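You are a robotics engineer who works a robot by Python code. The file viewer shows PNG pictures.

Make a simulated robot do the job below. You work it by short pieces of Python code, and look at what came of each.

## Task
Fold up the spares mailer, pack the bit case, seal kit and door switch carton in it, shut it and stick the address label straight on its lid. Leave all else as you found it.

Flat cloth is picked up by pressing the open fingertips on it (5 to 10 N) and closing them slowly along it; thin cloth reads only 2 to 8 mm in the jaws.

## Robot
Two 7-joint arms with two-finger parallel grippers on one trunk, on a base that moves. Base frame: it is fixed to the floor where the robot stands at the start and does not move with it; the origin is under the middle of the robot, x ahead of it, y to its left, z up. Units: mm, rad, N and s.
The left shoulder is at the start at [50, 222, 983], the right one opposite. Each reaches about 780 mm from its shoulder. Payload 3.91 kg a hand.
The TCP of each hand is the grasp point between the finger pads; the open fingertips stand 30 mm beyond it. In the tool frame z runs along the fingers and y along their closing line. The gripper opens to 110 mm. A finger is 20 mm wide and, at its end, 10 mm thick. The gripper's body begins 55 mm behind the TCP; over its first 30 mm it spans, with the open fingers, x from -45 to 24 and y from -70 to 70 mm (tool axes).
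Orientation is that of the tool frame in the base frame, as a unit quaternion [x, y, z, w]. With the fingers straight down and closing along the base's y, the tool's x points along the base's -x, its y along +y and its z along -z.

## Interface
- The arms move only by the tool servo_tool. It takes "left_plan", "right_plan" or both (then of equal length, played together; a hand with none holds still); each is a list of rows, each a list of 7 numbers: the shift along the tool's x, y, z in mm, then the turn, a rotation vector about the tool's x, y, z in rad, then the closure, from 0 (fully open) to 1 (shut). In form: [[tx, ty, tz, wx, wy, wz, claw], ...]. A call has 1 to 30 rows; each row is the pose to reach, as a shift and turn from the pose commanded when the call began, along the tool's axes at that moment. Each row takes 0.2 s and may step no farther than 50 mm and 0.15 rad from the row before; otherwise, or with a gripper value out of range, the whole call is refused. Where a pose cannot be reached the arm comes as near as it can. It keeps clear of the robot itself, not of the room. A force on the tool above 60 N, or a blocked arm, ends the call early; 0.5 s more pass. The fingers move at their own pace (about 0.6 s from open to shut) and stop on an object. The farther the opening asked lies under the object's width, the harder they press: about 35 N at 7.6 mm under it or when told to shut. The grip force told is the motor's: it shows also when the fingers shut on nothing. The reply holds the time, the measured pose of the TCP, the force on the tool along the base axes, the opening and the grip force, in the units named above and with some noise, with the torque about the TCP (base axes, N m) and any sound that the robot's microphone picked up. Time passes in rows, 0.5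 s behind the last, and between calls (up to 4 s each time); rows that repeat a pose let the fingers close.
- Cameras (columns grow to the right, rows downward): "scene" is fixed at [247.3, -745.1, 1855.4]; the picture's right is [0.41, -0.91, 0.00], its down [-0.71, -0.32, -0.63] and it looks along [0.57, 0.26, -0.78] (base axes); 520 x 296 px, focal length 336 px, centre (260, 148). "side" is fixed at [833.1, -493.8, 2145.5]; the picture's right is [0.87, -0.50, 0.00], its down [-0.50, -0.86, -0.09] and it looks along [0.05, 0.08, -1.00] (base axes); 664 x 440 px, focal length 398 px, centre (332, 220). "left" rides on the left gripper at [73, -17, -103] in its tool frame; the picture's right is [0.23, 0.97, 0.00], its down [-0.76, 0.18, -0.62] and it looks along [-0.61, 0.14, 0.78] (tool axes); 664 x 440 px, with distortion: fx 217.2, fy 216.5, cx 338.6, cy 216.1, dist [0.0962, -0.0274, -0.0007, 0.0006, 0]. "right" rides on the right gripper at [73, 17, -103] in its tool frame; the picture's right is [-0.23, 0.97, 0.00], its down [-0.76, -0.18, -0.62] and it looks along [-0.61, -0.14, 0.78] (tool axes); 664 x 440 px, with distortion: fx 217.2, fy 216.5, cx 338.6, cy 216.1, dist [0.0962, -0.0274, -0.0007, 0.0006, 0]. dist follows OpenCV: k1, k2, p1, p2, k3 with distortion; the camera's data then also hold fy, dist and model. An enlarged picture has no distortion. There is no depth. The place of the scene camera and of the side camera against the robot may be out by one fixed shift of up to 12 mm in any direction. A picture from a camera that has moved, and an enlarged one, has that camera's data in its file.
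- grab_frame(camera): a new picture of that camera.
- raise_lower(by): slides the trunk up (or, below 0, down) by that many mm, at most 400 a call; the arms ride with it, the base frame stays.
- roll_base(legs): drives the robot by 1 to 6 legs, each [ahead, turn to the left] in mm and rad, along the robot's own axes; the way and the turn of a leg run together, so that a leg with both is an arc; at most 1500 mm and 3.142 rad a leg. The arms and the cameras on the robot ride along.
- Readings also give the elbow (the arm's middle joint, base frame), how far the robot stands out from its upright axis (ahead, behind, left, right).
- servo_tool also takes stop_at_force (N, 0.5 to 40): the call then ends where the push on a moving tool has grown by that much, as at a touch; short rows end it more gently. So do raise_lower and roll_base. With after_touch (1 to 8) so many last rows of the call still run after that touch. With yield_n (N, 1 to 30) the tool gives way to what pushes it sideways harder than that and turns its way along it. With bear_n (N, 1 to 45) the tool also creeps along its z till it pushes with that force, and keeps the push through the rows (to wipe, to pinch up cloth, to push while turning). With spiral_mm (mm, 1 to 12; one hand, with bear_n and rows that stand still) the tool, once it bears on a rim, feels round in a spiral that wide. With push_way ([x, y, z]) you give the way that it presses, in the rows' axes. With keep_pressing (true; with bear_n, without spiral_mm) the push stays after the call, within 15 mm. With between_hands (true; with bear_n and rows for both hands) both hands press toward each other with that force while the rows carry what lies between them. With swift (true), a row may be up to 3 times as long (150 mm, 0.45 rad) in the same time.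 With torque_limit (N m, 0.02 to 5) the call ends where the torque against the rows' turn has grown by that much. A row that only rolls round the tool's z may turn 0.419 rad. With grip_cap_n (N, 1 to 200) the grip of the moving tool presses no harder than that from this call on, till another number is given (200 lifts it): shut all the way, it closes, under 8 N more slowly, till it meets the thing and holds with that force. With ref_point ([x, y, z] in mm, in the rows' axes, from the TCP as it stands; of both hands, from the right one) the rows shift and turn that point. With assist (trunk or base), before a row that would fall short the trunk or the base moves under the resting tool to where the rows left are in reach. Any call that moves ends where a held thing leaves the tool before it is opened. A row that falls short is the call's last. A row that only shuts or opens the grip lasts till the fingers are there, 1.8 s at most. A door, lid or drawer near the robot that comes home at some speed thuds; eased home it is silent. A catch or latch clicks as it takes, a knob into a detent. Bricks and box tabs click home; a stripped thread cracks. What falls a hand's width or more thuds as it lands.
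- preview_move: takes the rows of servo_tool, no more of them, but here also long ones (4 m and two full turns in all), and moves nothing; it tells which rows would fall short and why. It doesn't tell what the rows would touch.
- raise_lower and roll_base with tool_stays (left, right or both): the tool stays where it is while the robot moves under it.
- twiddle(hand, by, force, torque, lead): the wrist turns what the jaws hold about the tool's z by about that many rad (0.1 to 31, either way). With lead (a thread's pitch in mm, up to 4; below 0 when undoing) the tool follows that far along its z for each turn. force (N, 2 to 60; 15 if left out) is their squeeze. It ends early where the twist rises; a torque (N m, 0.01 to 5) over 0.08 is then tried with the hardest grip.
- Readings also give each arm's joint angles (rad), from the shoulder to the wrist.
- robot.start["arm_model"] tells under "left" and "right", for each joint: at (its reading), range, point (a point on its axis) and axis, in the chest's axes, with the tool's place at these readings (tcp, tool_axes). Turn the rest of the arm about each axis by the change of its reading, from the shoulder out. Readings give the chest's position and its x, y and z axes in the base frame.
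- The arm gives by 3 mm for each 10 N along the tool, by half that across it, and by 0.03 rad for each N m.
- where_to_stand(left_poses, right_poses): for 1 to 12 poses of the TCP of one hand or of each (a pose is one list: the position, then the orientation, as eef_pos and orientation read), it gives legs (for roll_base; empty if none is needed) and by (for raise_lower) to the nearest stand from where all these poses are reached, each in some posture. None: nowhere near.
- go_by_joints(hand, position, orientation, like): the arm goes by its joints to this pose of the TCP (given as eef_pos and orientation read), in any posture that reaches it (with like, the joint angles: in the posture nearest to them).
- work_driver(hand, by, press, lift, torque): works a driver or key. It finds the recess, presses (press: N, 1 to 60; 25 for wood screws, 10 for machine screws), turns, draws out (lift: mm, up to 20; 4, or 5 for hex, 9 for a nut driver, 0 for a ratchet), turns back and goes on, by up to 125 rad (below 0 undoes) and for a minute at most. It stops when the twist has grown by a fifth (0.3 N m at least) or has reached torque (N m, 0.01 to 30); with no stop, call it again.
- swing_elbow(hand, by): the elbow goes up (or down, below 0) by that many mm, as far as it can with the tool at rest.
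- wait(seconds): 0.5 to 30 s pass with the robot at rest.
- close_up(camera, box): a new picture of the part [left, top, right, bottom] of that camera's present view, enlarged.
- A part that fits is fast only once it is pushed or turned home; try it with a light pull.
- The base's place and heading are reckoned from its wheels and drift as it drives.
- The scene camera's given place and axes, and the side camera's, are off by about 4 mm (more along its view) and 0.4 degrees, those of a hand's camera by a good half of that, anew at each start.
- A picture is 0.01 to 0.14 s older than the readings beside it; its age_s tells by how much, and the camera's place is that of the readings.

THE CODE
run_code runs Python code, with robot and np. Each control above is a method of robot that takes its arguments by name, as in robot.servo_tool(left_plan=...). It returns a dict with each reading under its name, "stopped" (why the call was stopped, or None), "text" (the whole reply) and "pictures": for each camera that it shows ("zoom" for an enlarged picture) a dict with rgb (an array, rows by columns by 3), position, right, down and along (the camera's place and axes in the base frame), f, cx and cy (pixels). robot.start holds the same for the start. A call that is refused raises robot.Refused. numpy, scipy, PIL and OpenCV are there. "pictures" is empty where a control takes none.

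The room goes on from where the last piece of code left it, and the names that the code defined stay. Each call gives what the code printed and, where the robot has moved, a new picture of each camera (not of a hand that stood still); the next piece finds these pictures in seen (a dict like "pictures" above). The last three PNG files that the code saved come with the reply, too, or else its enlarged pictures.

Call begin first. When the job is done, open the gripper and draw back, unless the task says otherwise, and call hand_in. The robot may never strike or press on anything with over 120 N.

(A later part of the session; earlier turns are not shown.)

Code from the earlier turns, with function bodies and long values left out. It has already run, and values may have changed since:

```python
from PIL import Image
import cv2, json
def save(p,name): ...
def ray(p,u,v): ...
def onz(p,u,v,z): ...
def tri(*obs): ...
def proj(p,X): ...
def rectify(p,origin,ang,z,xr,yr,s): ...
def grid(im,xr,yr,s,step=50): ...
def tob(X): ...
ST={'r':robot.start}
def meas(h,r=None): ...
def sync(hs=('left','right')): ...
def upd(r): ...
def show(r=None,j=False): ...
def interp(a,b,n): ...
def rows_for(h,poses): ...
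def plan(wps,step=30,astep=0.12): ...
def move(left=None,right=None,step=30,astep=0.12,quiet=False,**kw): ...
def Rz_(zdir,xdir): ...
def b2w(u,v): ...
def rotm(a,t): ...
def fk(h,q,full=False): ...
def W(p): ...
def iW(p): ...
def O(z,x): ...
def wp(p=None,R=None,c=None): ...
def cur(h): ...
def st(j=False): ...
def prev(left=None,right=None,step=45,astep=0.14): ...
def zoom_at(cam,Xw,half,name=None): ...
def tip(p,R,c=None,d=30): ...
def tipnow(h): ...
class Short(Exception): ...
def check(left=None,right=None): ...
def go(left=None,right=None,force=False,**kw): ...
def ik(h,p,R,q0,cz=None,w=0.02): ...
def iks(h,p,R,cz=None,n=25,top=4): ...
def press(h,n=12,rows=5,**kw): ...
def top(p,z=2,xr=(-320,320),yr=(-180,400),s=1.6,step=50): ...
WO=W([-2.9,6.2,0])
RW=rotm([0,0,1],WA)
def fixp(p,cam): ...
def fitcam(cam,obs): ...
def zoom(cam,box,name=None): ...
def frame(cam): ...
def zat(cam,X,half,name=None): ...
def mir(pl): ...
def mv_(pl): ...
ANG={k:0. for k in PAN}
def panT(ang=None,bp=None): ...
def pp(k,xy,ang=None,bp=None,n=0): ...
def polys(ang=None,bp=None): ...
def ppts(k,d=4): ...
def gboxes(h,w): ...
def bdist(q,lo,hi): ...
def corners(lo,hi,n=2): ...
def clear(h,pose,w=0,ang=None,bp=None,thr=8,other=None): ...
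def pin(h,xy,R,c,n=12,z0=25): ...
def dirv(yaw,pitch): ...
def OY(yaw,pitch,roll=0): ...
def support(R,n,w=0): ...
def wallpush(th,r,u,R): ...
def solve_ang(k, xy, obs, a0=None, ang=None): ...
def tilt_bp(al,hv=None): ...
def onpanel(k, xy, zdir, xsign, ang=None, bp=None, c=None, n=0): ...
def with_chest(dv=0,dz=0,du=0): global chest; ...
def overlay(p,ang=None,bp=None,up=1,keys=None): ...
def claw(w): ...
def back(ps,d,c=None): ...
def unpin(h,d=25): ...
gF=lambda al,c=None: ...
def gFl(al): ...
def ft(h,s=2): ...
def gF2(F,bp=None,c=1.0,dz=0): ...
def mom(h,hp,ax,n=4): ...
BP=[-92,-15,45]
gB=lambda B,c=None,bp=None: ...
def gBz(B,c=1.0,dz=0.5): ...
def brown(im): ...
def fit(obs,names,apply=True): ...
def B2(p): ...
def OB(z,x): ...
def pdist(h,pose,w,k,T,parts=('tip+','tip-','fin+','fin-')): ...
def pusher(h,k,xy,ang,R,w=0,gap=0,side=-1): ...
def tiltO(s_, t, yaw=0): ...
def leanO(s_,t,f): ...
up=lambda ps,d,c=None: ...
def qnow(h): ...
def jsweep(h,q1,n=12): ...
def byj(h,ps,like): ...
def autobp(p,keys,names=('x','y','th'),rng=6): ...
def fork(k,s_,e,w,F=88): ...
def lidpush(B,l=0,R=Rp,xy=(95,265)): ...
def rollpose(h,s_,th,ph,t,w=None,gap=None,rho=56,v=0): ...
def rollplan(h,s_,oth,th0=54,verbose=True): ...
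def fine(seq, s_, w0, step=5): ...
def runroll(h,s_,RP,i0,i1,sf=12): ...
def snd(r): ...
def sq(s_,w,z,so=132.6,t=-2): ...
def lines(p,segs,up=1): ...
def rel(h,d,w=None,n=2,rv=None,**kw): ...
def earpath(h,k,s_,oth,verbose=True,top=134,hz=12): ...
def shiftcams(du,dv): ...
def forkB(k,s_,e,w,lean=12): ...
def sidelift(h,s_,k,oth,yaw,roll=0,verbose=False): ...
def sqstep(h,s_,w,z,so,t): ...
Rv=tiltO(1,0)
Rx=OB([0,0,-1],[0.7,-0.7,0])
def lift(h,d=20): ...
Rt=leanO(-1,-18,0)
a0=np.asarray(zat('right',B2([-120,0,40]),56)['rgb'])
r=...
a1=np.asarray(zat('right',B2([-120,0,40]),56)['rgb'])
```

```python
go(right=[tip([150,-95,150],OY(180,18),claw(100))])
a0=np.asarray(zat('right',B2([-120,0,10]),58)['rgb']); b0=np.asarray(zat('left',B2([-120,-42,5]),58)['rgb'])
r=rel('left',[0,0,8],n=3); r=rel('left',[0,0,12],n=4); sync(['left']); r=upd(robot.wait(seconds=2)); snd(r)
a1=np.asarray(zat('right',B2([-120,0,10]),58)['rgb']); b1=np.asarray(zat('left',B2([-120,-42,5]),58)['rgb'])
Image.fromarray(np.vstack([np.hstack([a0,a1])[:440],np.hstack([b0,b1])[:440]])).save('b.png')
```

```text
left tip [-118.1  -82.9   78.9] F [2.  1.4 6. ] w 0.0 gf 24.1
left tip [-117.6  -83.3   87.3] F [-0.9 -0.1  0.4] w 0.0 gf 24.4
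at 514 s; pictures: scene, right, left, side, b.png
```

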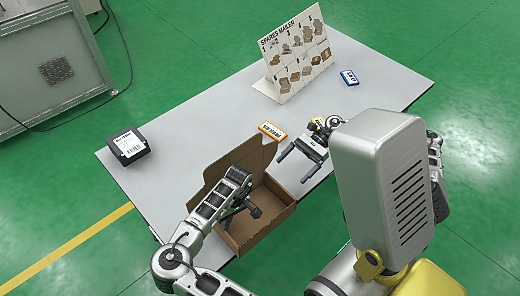

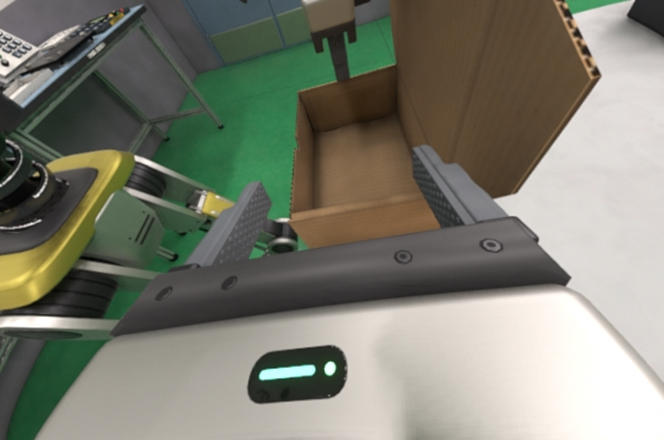

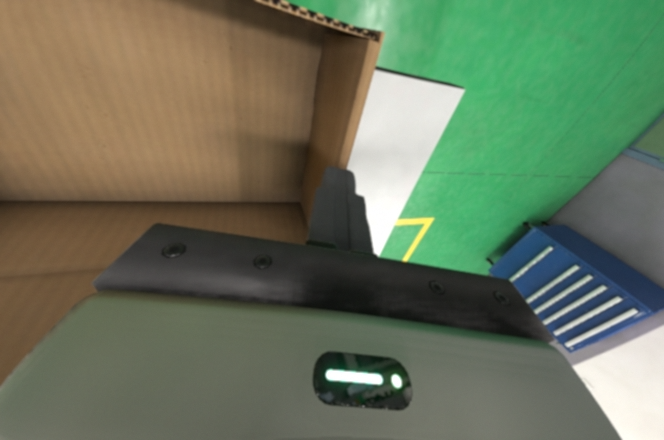

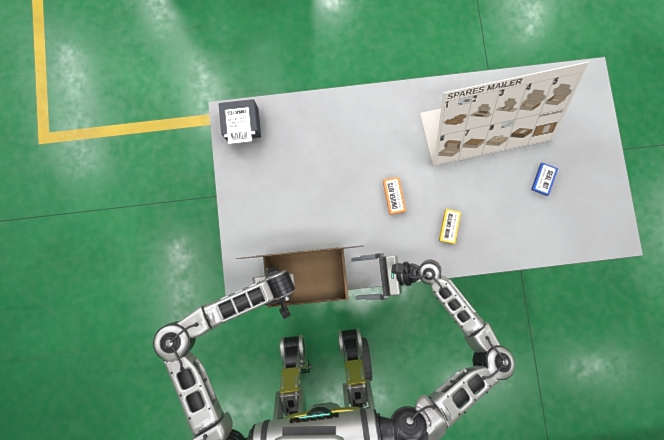

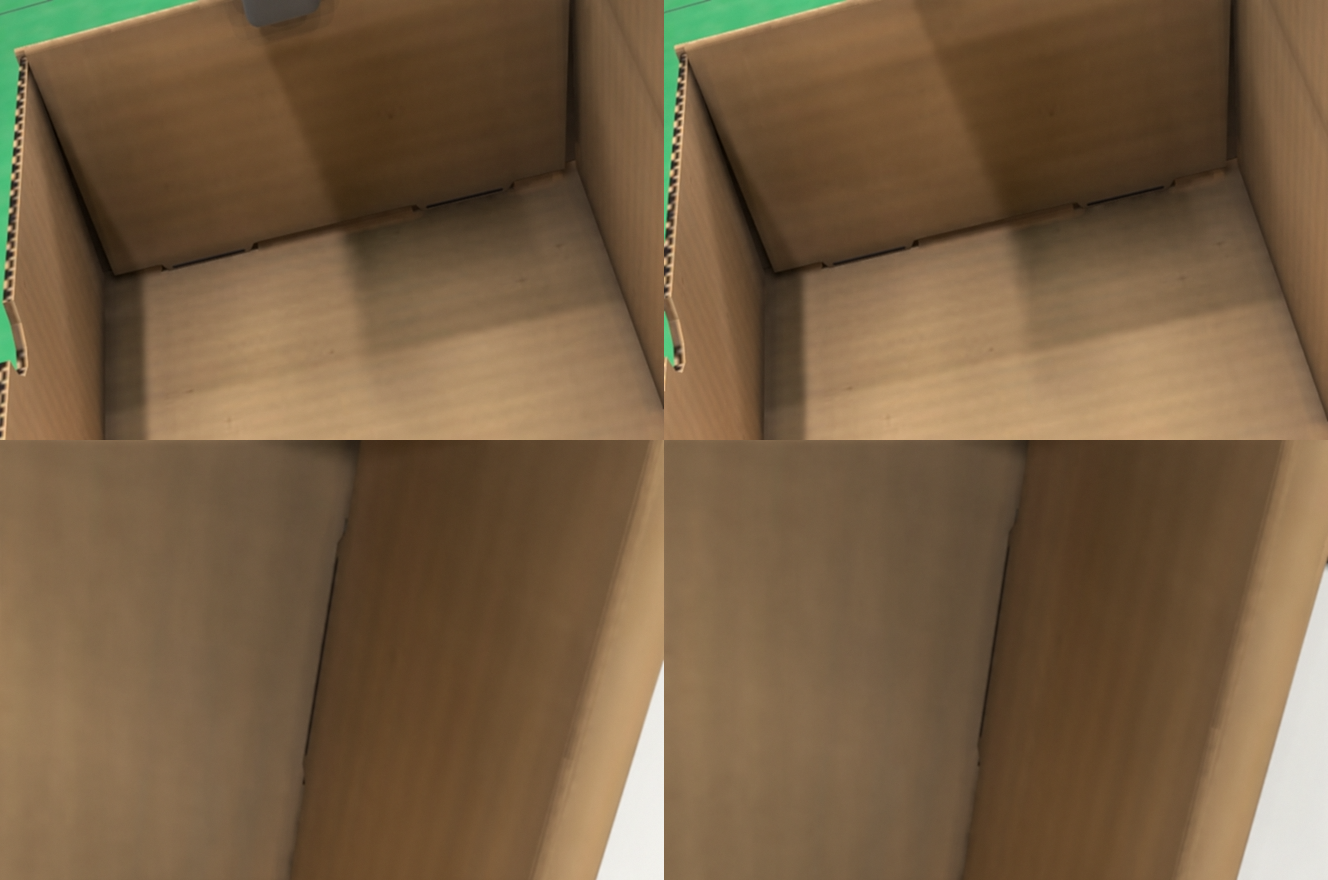

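```python
def upd(r):
    ST['r']=r
    if r.get('heard'): print('HEARD',r['heard'],'t',r['t'])
    return r
def snd(r): pass
go(left=[tip([-119,-83,125],Rt,1)]); go(left=[tip([-160,-95,150],leanO(-1,20,0),1)]); go(left=[tip([-145,-95,150],OY(0,18),claw(100))])
p0=zat('right',B2([-120,0,10]),56); p1=zat('left',B2([120,0,10]),56)
Image.fromarray(np.hstack([cv2.resize(np.asarray(q['rgb'])[130:330,80:600],None,fx=1.4,fy=1.4,interpolation=cv2.INTER_CUBIC) for q in (p0,p1)])).save('a.png')
Image.fromarray(np.hstack([np.asarray(q['rgb'])[:440] for q in (p0,p1)])).save('b.png')
Image.fromarray(overlay(zat('side',[0,-80,40],60),up=1.6)).save('c.png')
```

```text
at 519 s; pictures: scene, left, side, a.png, b.png, c.png
```

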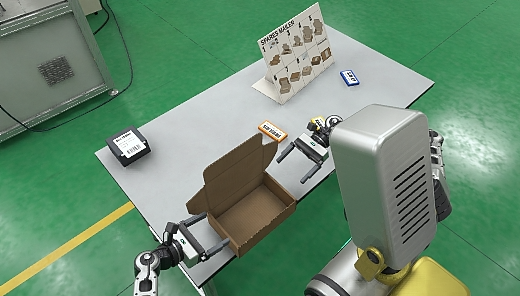

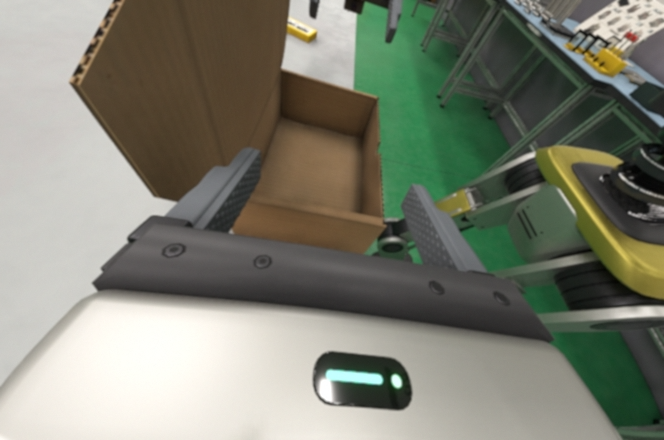

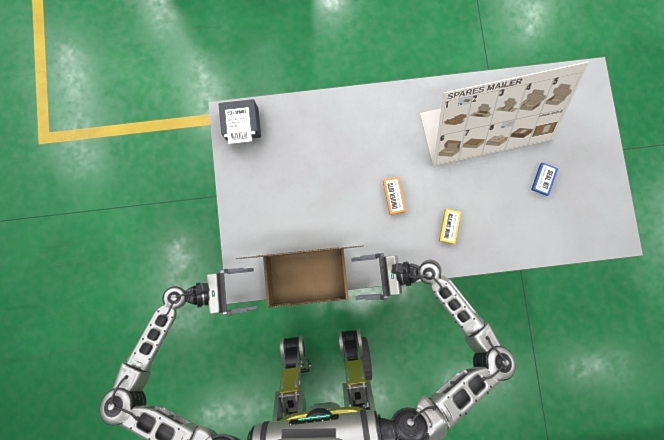

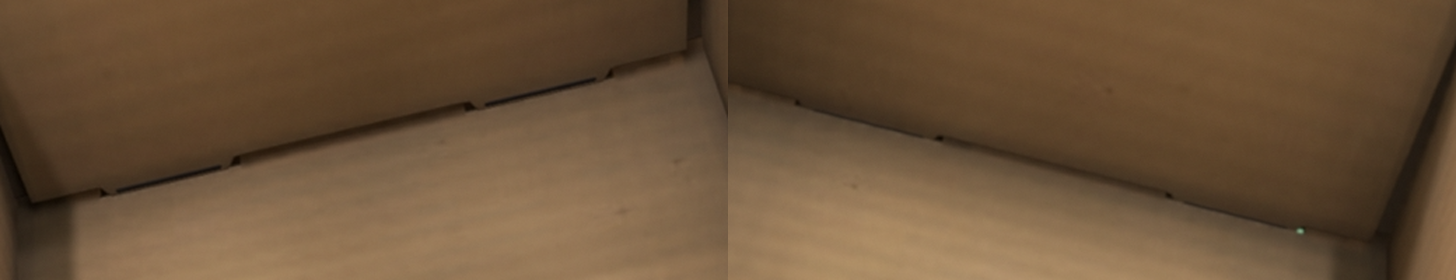

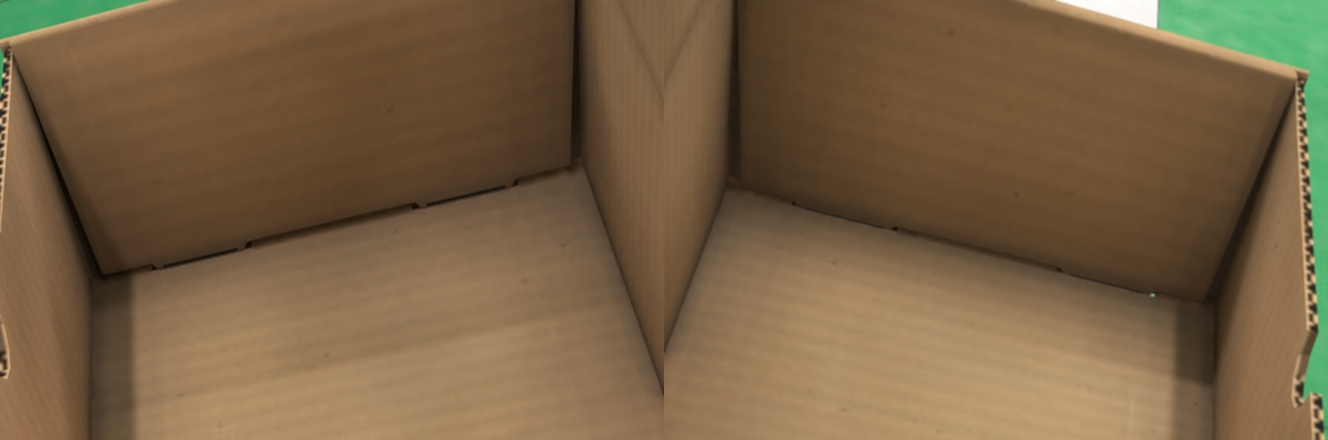

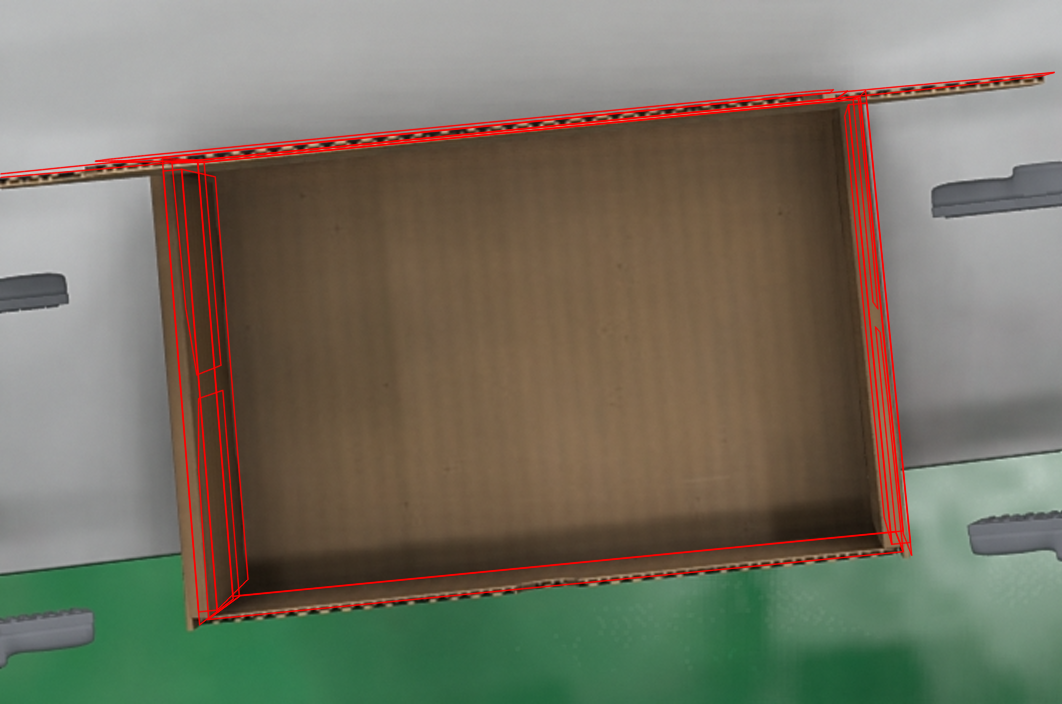

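```python
BP[0]=1.2; BP[1]=-81.0
go(left=[tip([-160,-95,150],leanO(-1,20,0),1)]); 
Rt=leanO(-1,-22,0)
camR=tip(B2([85,-10,45]),OB([-0.35,0,-1],[0,-1,0]),1)
print(clear('right',camR,0,other=(*tip([-118,-81,80],Rt)[:2],0)))
go(right=[tip([170,-95,130],leanO(1,20,0),1)]); go(right=[up(camR,80),camR])
go(left=[tip([-119,-81,125],Rt,1),tip([-119,-81,95],Rt,1)]); print(tipnow('left'))
def shot(): return np.asarray(zat('right',B2([-120,0,5]),56)['rgb'])[:440]
a0=shot()
e=tipnow('left')-np.array([-119.5,-81,95]); 
r=go(left=[tip([-119-e[0],-81-e[1],74],Rt,1)],step=2,stop_at_force=4,quiet=True); print(tipnow('left')); sync(['left'])
for i in range(7):
    r=rel('left',[0,0,-3.0],n=2)
    if r.get('heard') or r['left_contact_force'][2]>35: break
a1=shot(); Image.fromarray(np.hstack([a0,a1])).save('b.png')
```

```text
[(5.4, 'fin-', 'IR'), (5.4, 'fin-', 'MR')]
[-120.7  -79.9   95.1]
[-118.8  -82.3   79. ]
left tip [-119.   -82.3   78.7] F [-1.3 -1.6  8.4] w 0.0 gf 27.4
left tip [-118.4  -82.2   79.5] F [-1.2 -0.4 13.2] w 0.0 gf 27.3
left tip [-119.3  -81.4   78.6] F [ 0.1 -2.1 18.2] w 0.0 gf 27.7
left tip [-119.2  -81.6   78.5] F [-1.6 -1.3 21.9] w 0.0 gf 27.7
left tip [-119.1  -81.5   78.3] F [-1.1 -3.5 28.3] w 0.0 gf 27.6
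left tip [-118.2  -80.6   77.2] F [-1.1 -2.4 34.7] w 0.0 gf 27.6
left tip [-118.   -80.6   77.1] F [-0.4 -2.7 40.5] w 0.0 gf 27.6
at 537 s; pictures: scene, right, left, side, b.png
```

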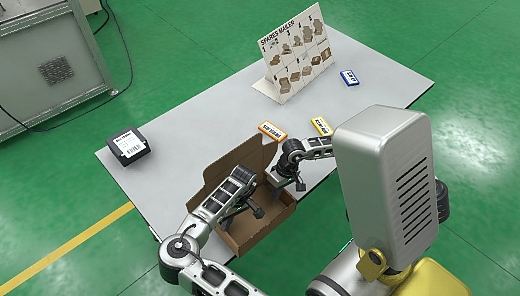

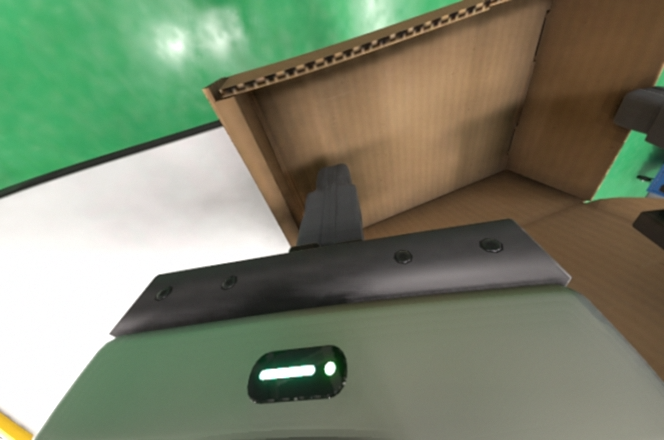

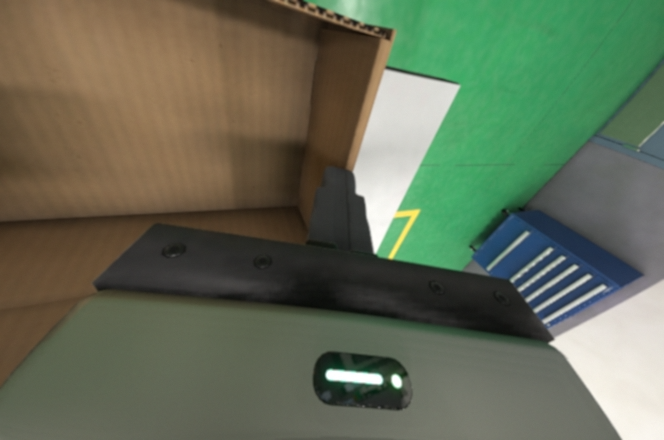

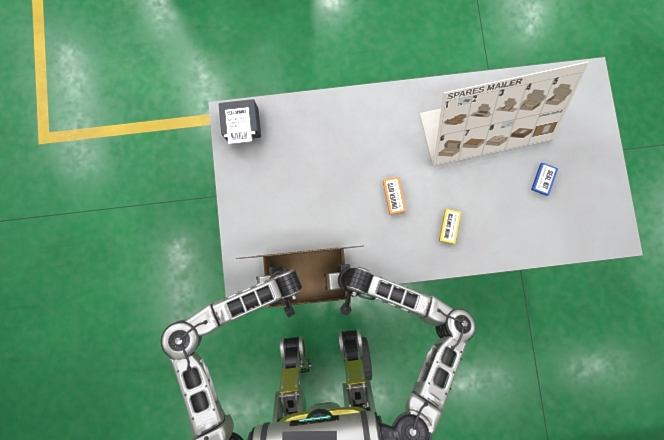

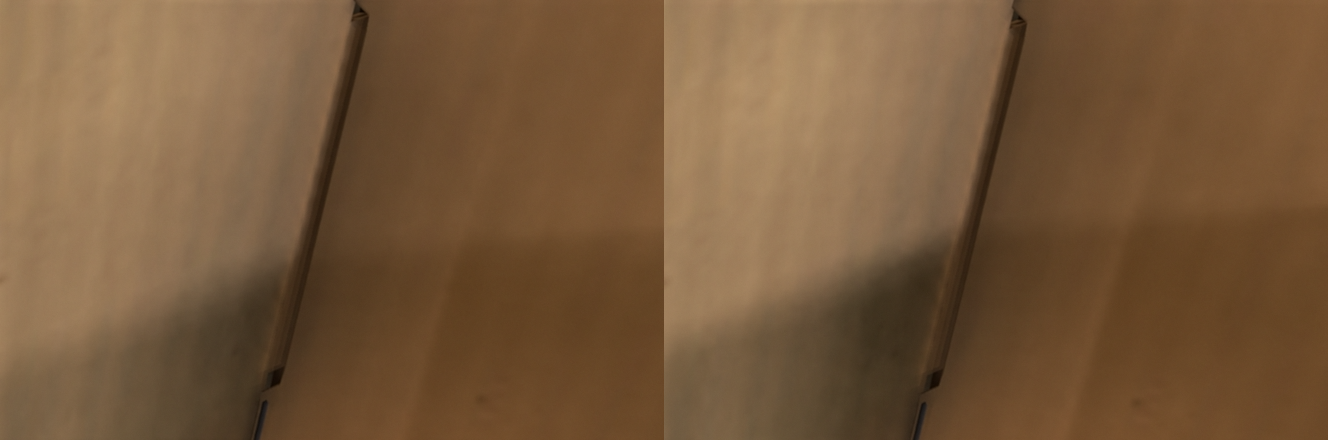

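```python
def Z(cam,X,half=55): return np.asarray(zat(cam,B2(X),half)['rgb'])[:440]
c0=Z('left',[-123,-78,78])
rel('left',[0,0,12],n=2); rel('left',[0,0,22],n=3); sync(['left'])
c1=Z('left',[-123,-78,78]); c2=Z('right',[123,-78,78]); c3=Z('right',[-120,42,3],30)
Image.fromarray(np.vstack([np.hstack([c0,c1]),np.hstack([c2,c3])])).save('a.png')
```

```text
left tip [-117.9  -80.6   77.5] F [-0.5 -2.2 14.4] w 0.0 gf 27.2
left tip [-117.5  -79.9   93. ] F [ 0.1 -0.4 -0.1] w 0.0 gf 27.3
at 538 s; pictures: scene, left, side, a.png
```

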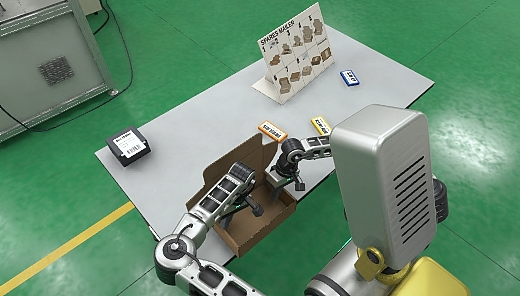

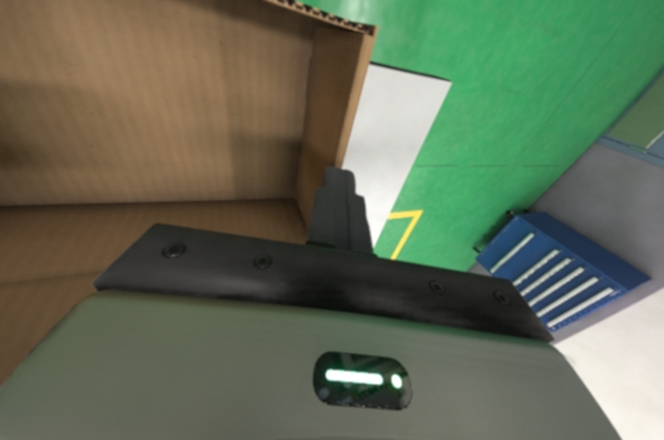

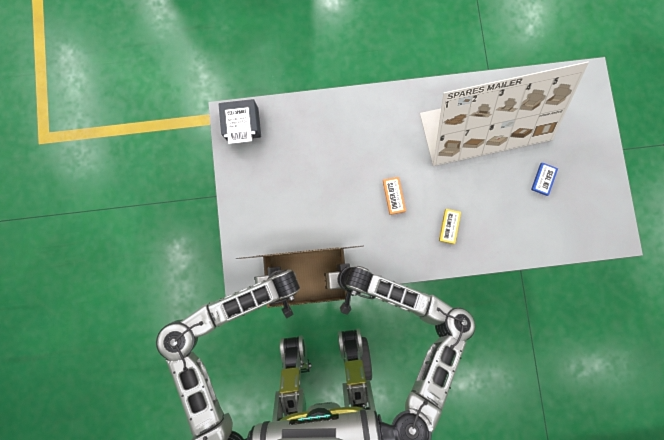

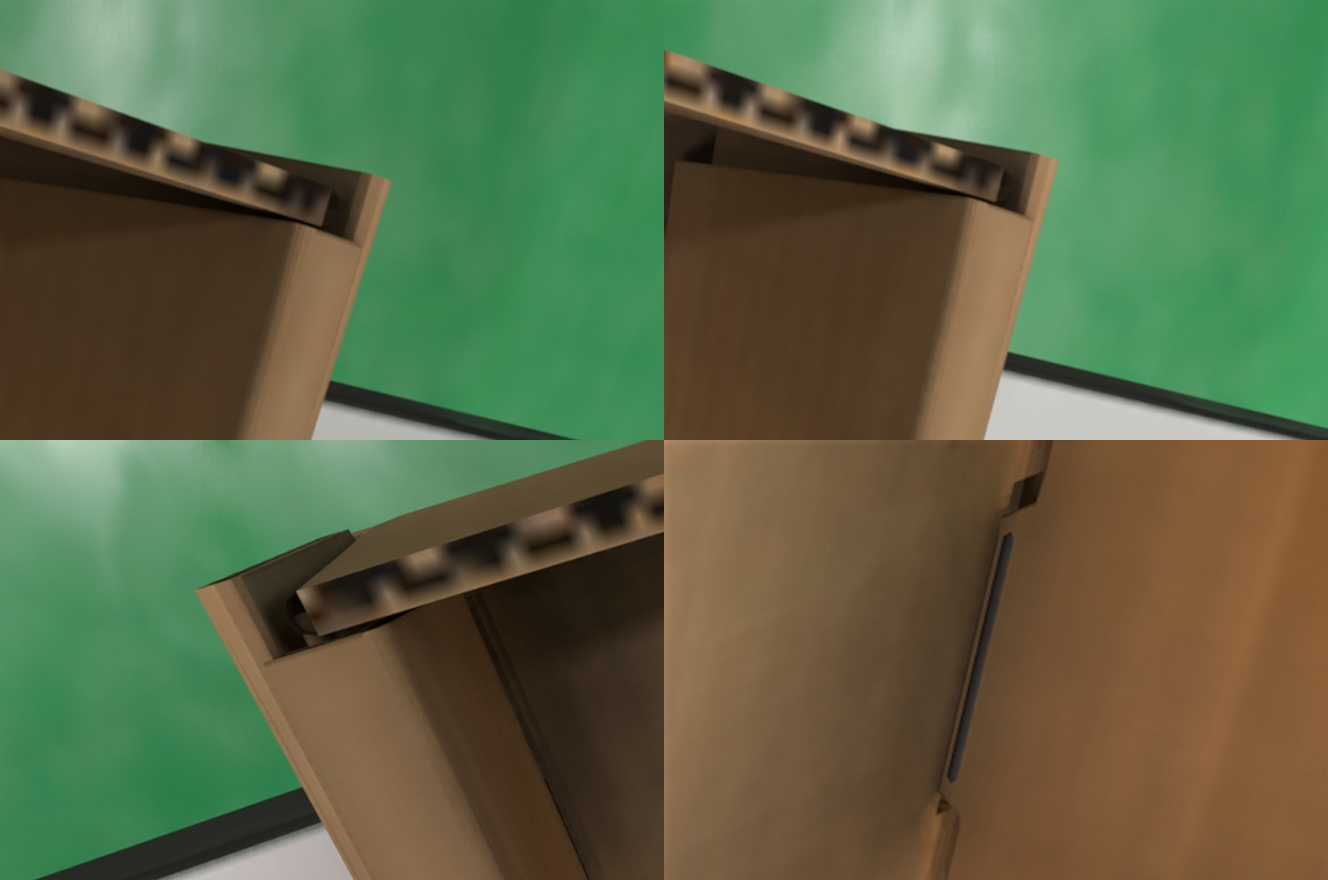

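```python
def T2(): return np.asarray(zat('right',B2([-120,42,3]),30)['rgb'])[40:400,200:480]
ims=[T2()]
go(left=[tip([-119,-81,110],Rt,1),sq(-1,36,105,141.5,0)]); go(left=[sq(-1,36,14,141.5,0)],step=10,stop_at_force=4); print(tipnow('left'))
e=tipnow('left')-np.array([-122.6,-80,14]); rel('left',-e,22); rel('left',[0,0,0],13); ims.append(T2())
rel('left',[0,0,0],7,n=3); ims.append(T2())
rel('left',[0,0,0],0,n=3); ims.append(T2())
Image.fromarray(np.hstack(ims)).save('a.png')
```

```text
[-123.7  -81.9   14.7]
left tip [-122.6  -78.3   11.2] F [ 0.1 -0.7  0. ] w 22.0 gf 0.1
left tip [-122.5  -78.3   11.2] F [-0.5 -0.3  0.7] w 13.1 gf 0.2
left tip [-122.4  -78.3   11.2] F [-0.7  0.3 -0.8] w 8.8 gf 22.2
left tip [-122.4  -78.3   11.2] F [ 0.  -0.3 -0.1] w 8.8 gf 22.1
at 547 s; pictures: scene, left, side, a.png
```

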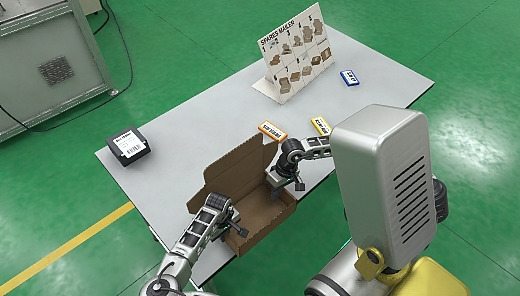

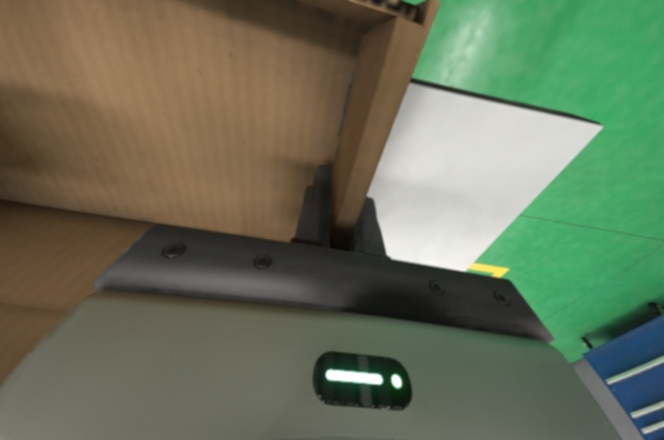

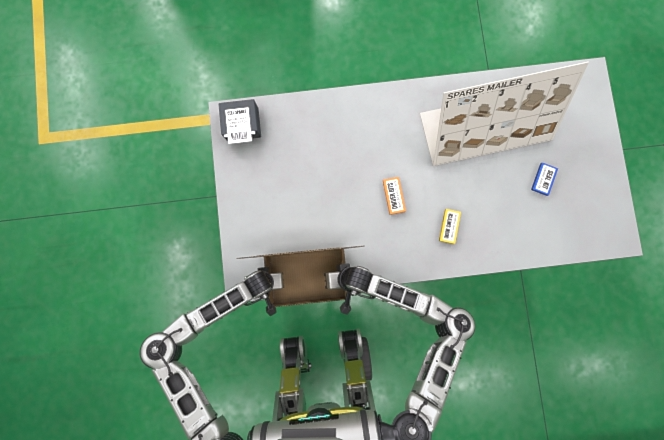

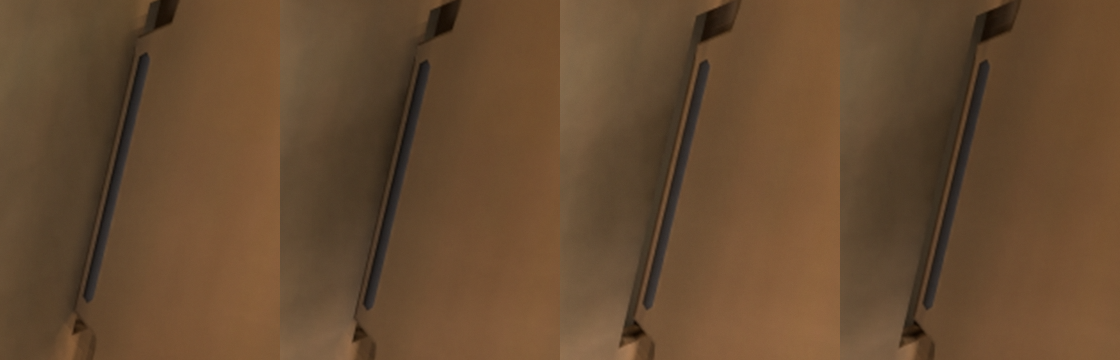

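```python
rel('left',[0,0,0],14); rel('left',[0,0,0],34,n=3); ims=[T2()]
sync(['left']); go(left=[tip([-122,-80,110],leanO(-1,0,0),claw(34))],step=20)
Rt=leanO(-1,-32,0)
print(clear('right',meas('right'),0,other=(*tip([-118,-81,78],Rt)[:2],0)))
go(right=[up(camR,85)]); go(right=[tip([150,-95,150],OY(180,18),claw(100))])
go(left=[tip([-119,-81,125],Rt,1),tip([-120,-81,92],Rt,1)]); print(tipnow('left'))
def T3(): return cv2.resize(np.asarray(zat('right',B2([-120,0,3]),56)['rgb'])[130:330,100:560],None,fx=1.4,fy=1.4,interpolation=cv2.INTER_CUBIC)
a0=T3()
e=tipnow('left')-np.array([-120,-81,92]); 
r=go(left=[tip([-120-e[0],-81-e[1],70],Rt,1)],step=2,stop_at_force=4,quiet=True); print(tipnow('left')); sync(['left'])
for i in range(10):
    r=rel('left',[0,0,-3.0 if i<6 else -2],n=2)
    if r.get('heard') or r['left_contact_force'][2]>51 or r['stopped']: break
a1=T3(); Image.fromarray(np.hstack([a0,a1])).save('b.png')
```

```text
left tip [-122.4  -78.3   11.1] F [-0.6  0.3 -0.1] w 13.7 gf 0.0
left tip [-122.4  -78.3   11.1] F [-0.6  0.3  0.6] w 34.0 gf 0.1
[(7.2, 'fin-', 'IR'), (7.2, 'fin-', 'MR')]
[-119.7  -81.7   94.5]
[-119.9  -81.7   81.1]
left tip [-120.3  -81.5   80.9] F [ 2.1 -0.3  6.7] w 0.0 gf 27.3
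left tip [-120.3  -81.4   80.8] F [ 0.  -0.1 10.7] w 0.0 gf 27.4
left tip [-119.8  -81.6   80.7] F [ 0.7 -3.  18.7] w 0.0 gf 26.8
left tip [-119.9  -81.6   80.7] F [ 0.6 -0.9 25.2] w 0.0 gf 27.2
left tip [-119.9  -81.6   80.5] F [ 1.2 -1.  28.7] w 0.0 gf 27.5
left tip [-120.   -81.5   80.6] F [ 0.2 -1.6 37.1] w 0.0 gf 27.6
left tip [-119.9  -81.6   80.5] F [-0.  -1.9 41.5] w 0.0 gf 27.5
left tip [-119.7  -81.3   81.5] F [-0.5 -4.1 46.5] w 0.0 gf 27.2
left tip [-116.7  -80.3   78.5] F [-0.6 -1.1 46.7] w 0.0 gf 27.9
left tip [-116.7  -80.3   78.3] F [ 0.5 -4.4 50.3] w 0.0 gf 27.3
at 564 s; pictures: scene, right, left, side, b.png
```

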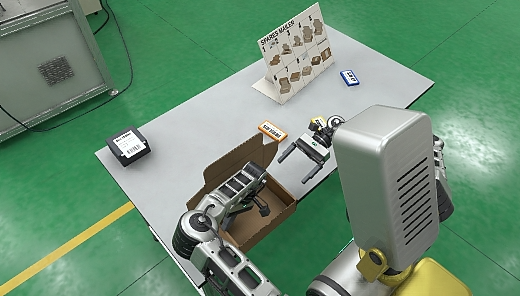

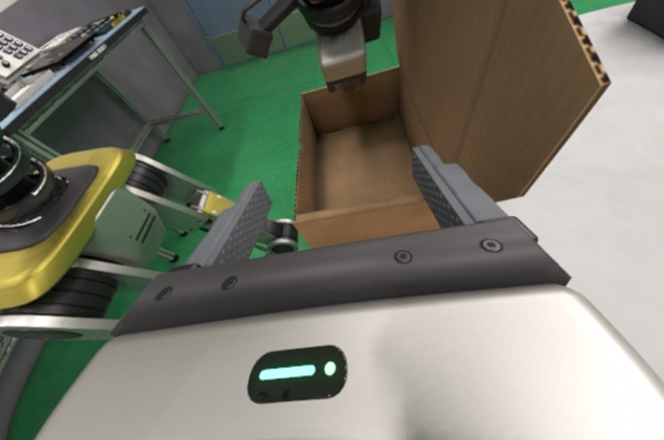

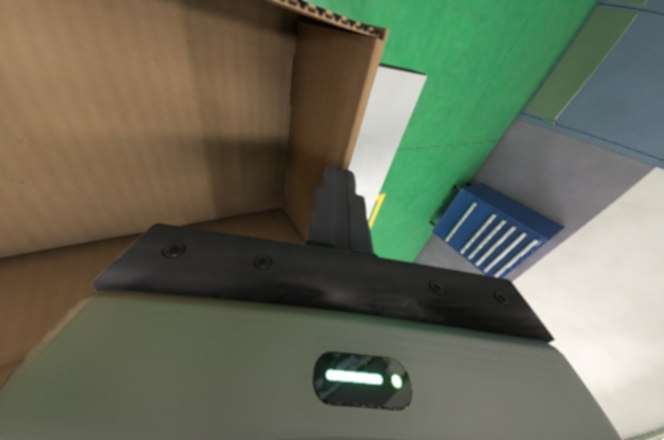

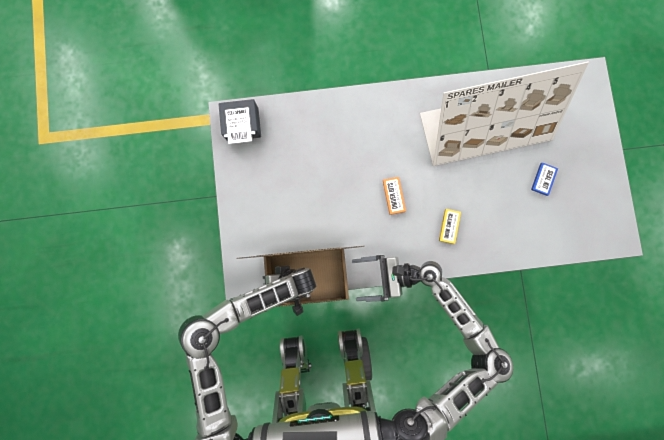

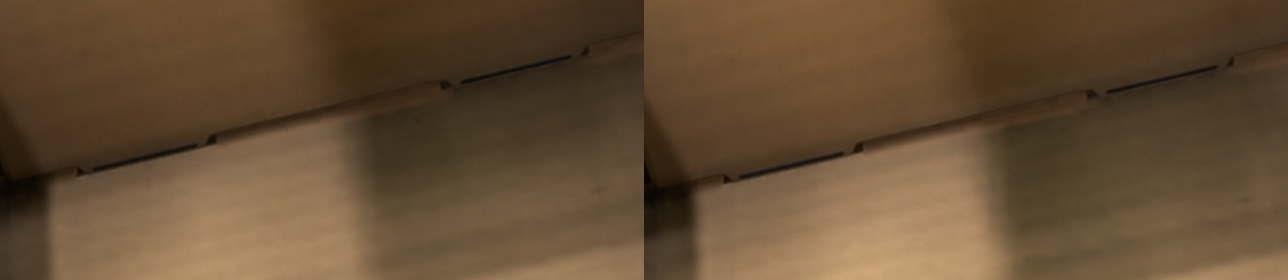

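```python
rel('left',[0,0,15],n=2); rel('left',[0,0,30],n=3); sync(['left'])
def campose(h,C,R,c=1):
    off=np.array([73,-17 if h=='left' else 17,-103.]); return (W(C)-R@off,R,c)
go(left=[tip([-140,-110,130],leanO(-1,0,0),1),tip([-200,-190,120],OY(10,50),1)])
cl=campose('left',[-122,-290,100],OY(42,0)); cr=campose('right',[124,-290,100],OY(138,0))
print(iW(cl[0]),iW(cr[0]),clear('left',cl,0,other=(*cr[:2],0)))
wl=[tip([-160,-215,70],OY(25,15),1),cl]
print([c for q in plan({'left':wl})['left'] for c in clear('left',q,0)]); go(left=wl)
a0=Z('left',[-123,-80,77],55); st(True)
Image.fromarray(cv2.resize(a0[110:330,200:460],None,fx=3,fy=3,interpolation=cv2.INTER_CUBIC)).save('a.png')
```

```text
left tip [-118.9  -81.    79. ] F [ 1.7 -2.7 17.9] w 0.0 gf 27.4
left tip [-118.6  -81.5  101.6] F [ 0.1 -0.2 -1. ] w 0.0 gf 27.8
[ -34.1 -233.7   27. ] [  36.1 -233.7   27. ] [(12.2, 'tip+', 'OTHER tip-')]
[]
left tcp [ -35.9 -231.1   24.5] z [0.74, 0.67, -0.0] x [0.0, -0.0, 1.0] F [ 1.4  0.4 -0.3] w 0.0 gf 27.3 elb [-373.8 -557.1  104.7] ('q', [-0.401, 0.613, -0.661, 2.051, -0.003, 0.218, -2.965])
right tcp [176.7 -95.  160. ] z [-0.95, -0.01, -0.31] x [-0.31, 0.0, 0.95] F [1.3 0.1 0.1] w 99.3 gf 0.0 elb [ 484.6 -354.5  234.7] ('q', [0.663, 1.087, -0.819, 1.747, -0.735, 1.066, -1.414])
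t 575.7 stopped None chest [  10.2 -514.5  342.7]
at 576 s; pictures: scene, left, side, a.png
```

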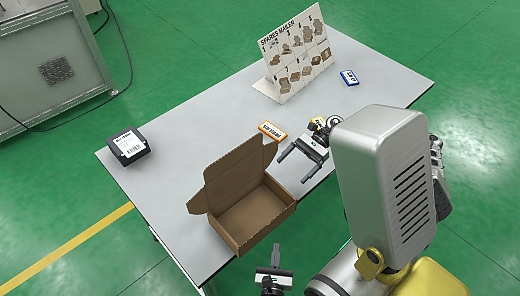

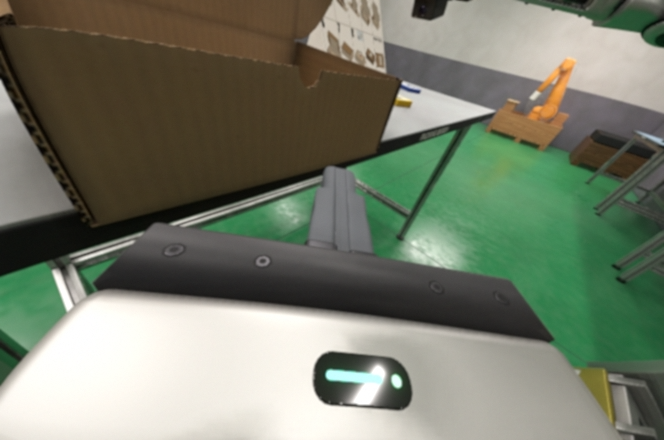

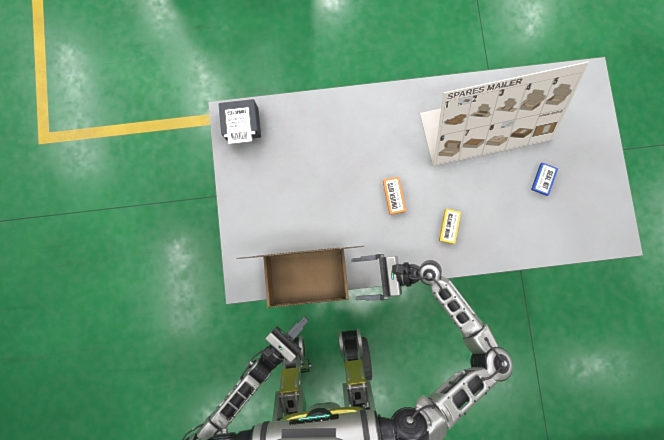

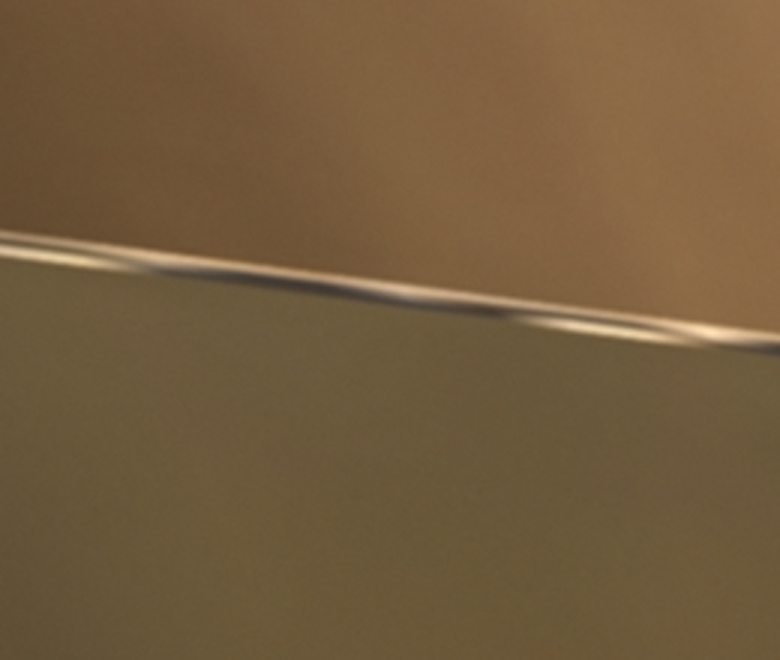

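```python
def centered(cam,X,half=16):
    p=zat(cam,B2(X),half); return p
def upright(p,X,wd=26,ht=22,s=22):
    # resample on the plane v=const through X
    us=np.arange(-wd/2,wd/2,1/s); zs=np.arange(ht/2,-ht/2,-1/s); U,Zz=np.meshgrid(us,zs)
    pts=np.stack([U+X[0],np.full_like(U,X[1]),Zz+X[2]],-1).reshape(-1,3)
    Rb=rotm([0,0,1],np.radians(BP[2])); pw=WO+(pts@Rb.T+[BP[0],BP[1],0])@RW.T
    uv=proj(p,pw).reshape(U.shape+(2,)).astype(np.float32); im=cv2.remap(np.asarray(p['rgb']).astype(np.uint8),uv[...,0],uv[...,1],cv2.INTER_CUBIC)
    return np.clip((im/255.)**0.7*255,0,255).astype(np.uint8)
go(left=[campose('left',[-128,-280,105],OY(47,-4))])
pl_=zoom('left',[0,0,150,100]); il=upright(pl_,[-123,-80,76])
go(left=[tip([-160,-215,70],OY(25,15),1),tip([-250,-170,120],OY(10,40),1)])
wr=[tip([200,-190,120],OY(170,40),1),tip([160,-215,70],OY(155,15),1),campose('right',[130,-280,105],OY(133,-4))]
print([c for q in plan({'right':wr})['right'] for c in clear('right',q,0)]); go(right=wr)
pr_=zoom('right',[514,0,664,100]); ir=upright(pr_,[123,-80,76])
Image.fromarray(np.hstack([il,ir])).save('a.png'); Image.fromarray(np.hstack([np.asarray(pl_['rgb'])[:440],np.asarray(pr_['rgb'])[:440]])).save('b.png')
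```

```text
[]
at 583 s; pictures: scene, right, left, side, a.png, b.png
```

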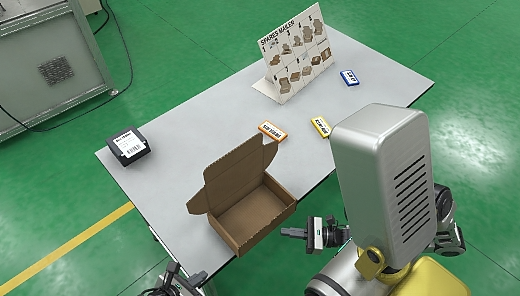

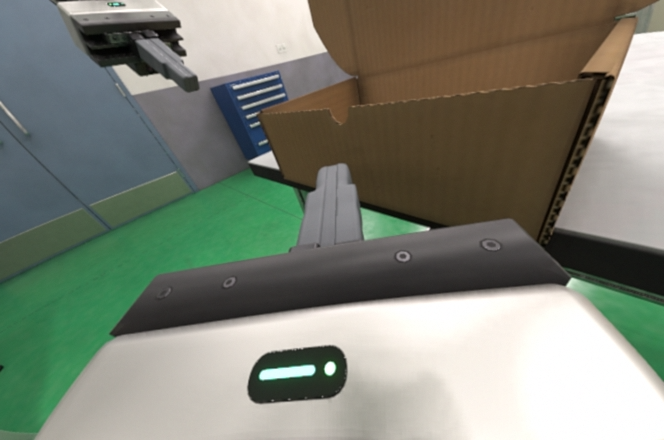

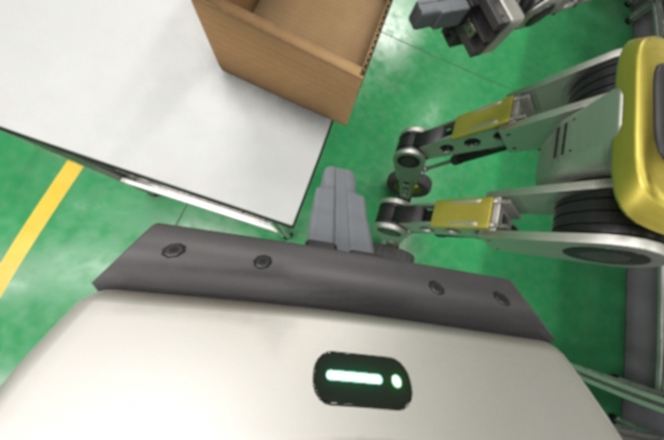

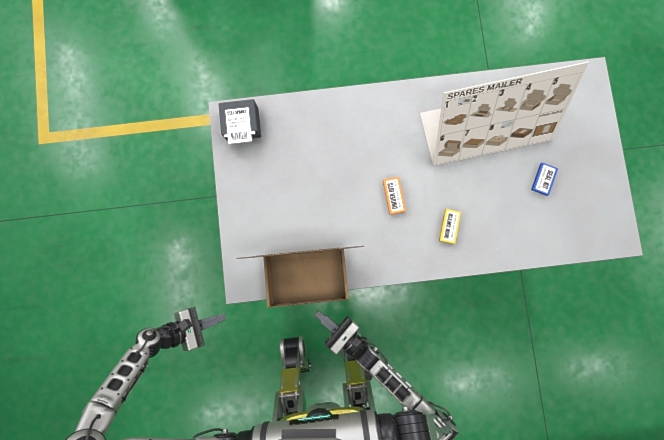

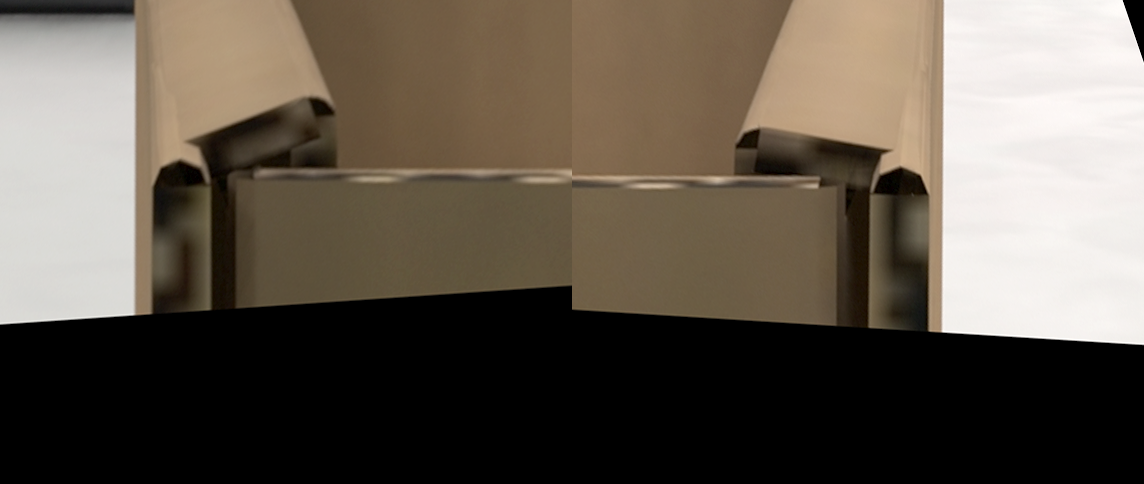

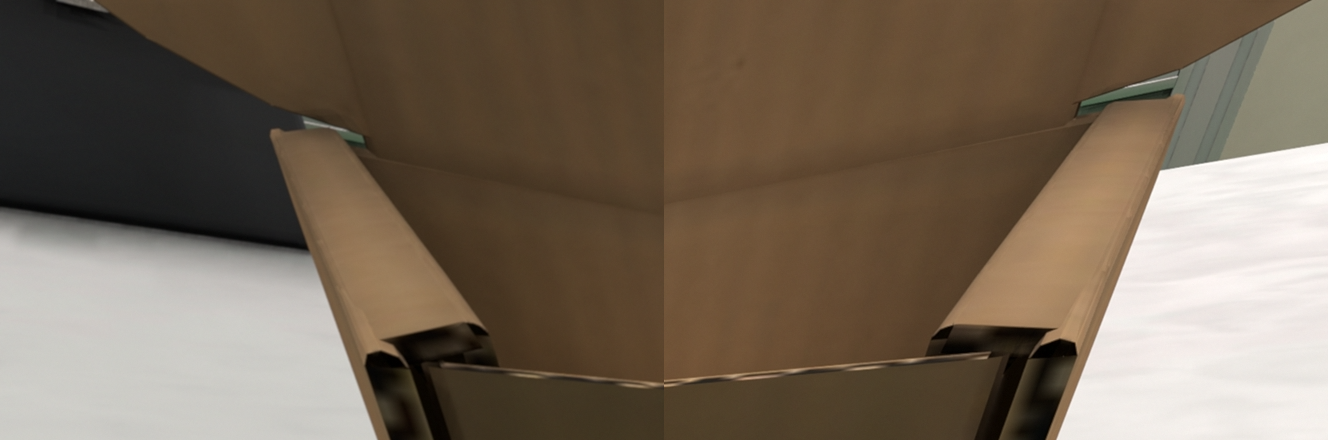

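```python
ANG.update({'ML':70,'IL':110,'MR':80,'IR':100})
Rl_=leanO(-1,6,0); pL=tip(B2([-121.5,0,82]),Rl_,1)
for t in (35,42,50):
    Rr_=leanO(1,t,0); pR=pusher('right','IL',(-(211.3+60),0),{},Rr_)
    print(t,iW(pR[0]+pR[1][:,2]*30),clear('right',pR,0,other=(*pL[:2],0)))
```

```text
35 [-111.3  -80.2   21.2] [(0.0, 'tip+', 'IL'), (0.4, 'body', 'OTHER fin-'), (1.8, 'tip+', 'BL'), (1.8, 'tip+', 'FL'), (4.9, 'tip+', 'SL'), (6.9, 'tip-', 'IL'), (7.2, 'body', 'OTHER body'), (11.4, 'body', 'OTHER tip-'), (15.4, 'body', 'OTHER fin+'), (18.4, 'body', 'OTHER tip+')]
42 [-111.6  -80.2   21.2] [(0.1, 'tip+', 'IL'), (2.2, 'tip+', 'BL'), (2.2, 'tip+', 'FL'), (5.7, 'tip+', 'SL'), (6.7, 'tip-', 'IL'), (12.4, 'body', 'OTHER fin-'), (15.7, 'body', 'OTHER body'), (19.0, 'body', 'OTHER tip-')]
50 [-111.7  -80.2   21.2] [(0.1, 'tip+', 'IL'), (3.2, 'tip+', 'BL'), (3.2, 'tip+', 'FL'), (6.2, 'tip+', 'SL'), (6.6, 'tip-', 'IL')]
at 583 s; pictures: none, as the robot has not moved
```

```python
Rr_=leanO(1,48,0); pR=pusher('right','IL',(-(211.3+62),0),{},Rr_)
go(right=[tip([160,-215,70],OY(155,15),1),tip([200,-190,130],OY(170,40),1)]); go(right=[tip([120,-90,140],leanO(1,30,0),1)])
pre=(pR[0]+RW@np.array([22,0,3]),pR[1],1)
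w_=[tip([-40,-81,130],Rr_,1),tip([-70,-81,60],Rr_,1),pre]
print([c for q in plan({'right':w_})['right'] for c in clear('right',q,0)]); go(right=w_,step=20); print(tipnow('right'))
go(left=[tip([-200,-110,130],leanO(-1,6,0),1),up(pL,25),up(pL,10)]); e=tipnow('left')-B2([-121.5,0,92]); print(e)
r=go(left=[(pL[0]-RW@np.array([e[0],e[1],8]),pL[1],1)],step=2,stop_at_force=4,quiet=True); print(tipnow('left')); sync(['left'])
rel('left',[0,0,-4]); rel('left',[0,0,-4])
def T4(): return np.asarray(zat('right',B2([-120,-42,3]),40)['rgb'])[:440]
a0=T4()
r=go(right=[(pR[0]+RW@np.array([-8,0,0]),pR[1],1)],step=2,stop_at_force=3,quiet=True); print(tipnow('right')); sync(['right'])
rel('right',[-1.5,0,0]); rel('right',[-1.5,0,-1]); st()
a1=T4(); Image.fromarray(np.hstack([a0,a1])).save('a.png')
```

```text
[]
PREVIEW: right hand would fall short: row 1, 2, 3 (row 1: joint 1, 2 at its end (1 is at the shoulder); short by 56.0 mm and 0.105 rad; another posture of the arm reaches the last pose; with assist the robot looks for a place from which the rows are in reach)
Traceback (most recent call last):
  File "code99", line 6, in <module>
    print([c for q in plan({'right':w_})['right'] for c in clear('right',q,0)]); go(right=w_,step=20); print(tipnow('right'))
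                                                                                 ~~^^^^^^^^^^^^^^^^^^
  File "code16", line 13, in go
    if not force: raise Short(t)
                  ^^^^^^^^^^^^^^
Short: right hand would fall short: row 1, 2, 3 (row 1: joint 1, 2 at its end (1 is at the shoulder); short by 56.0 mm and 0.105 rad; another posture of the arm reaches the last pose; with assist the robot looks for a place from which the rows are in reach)
at 589 s; pictures: scene, right, side
```

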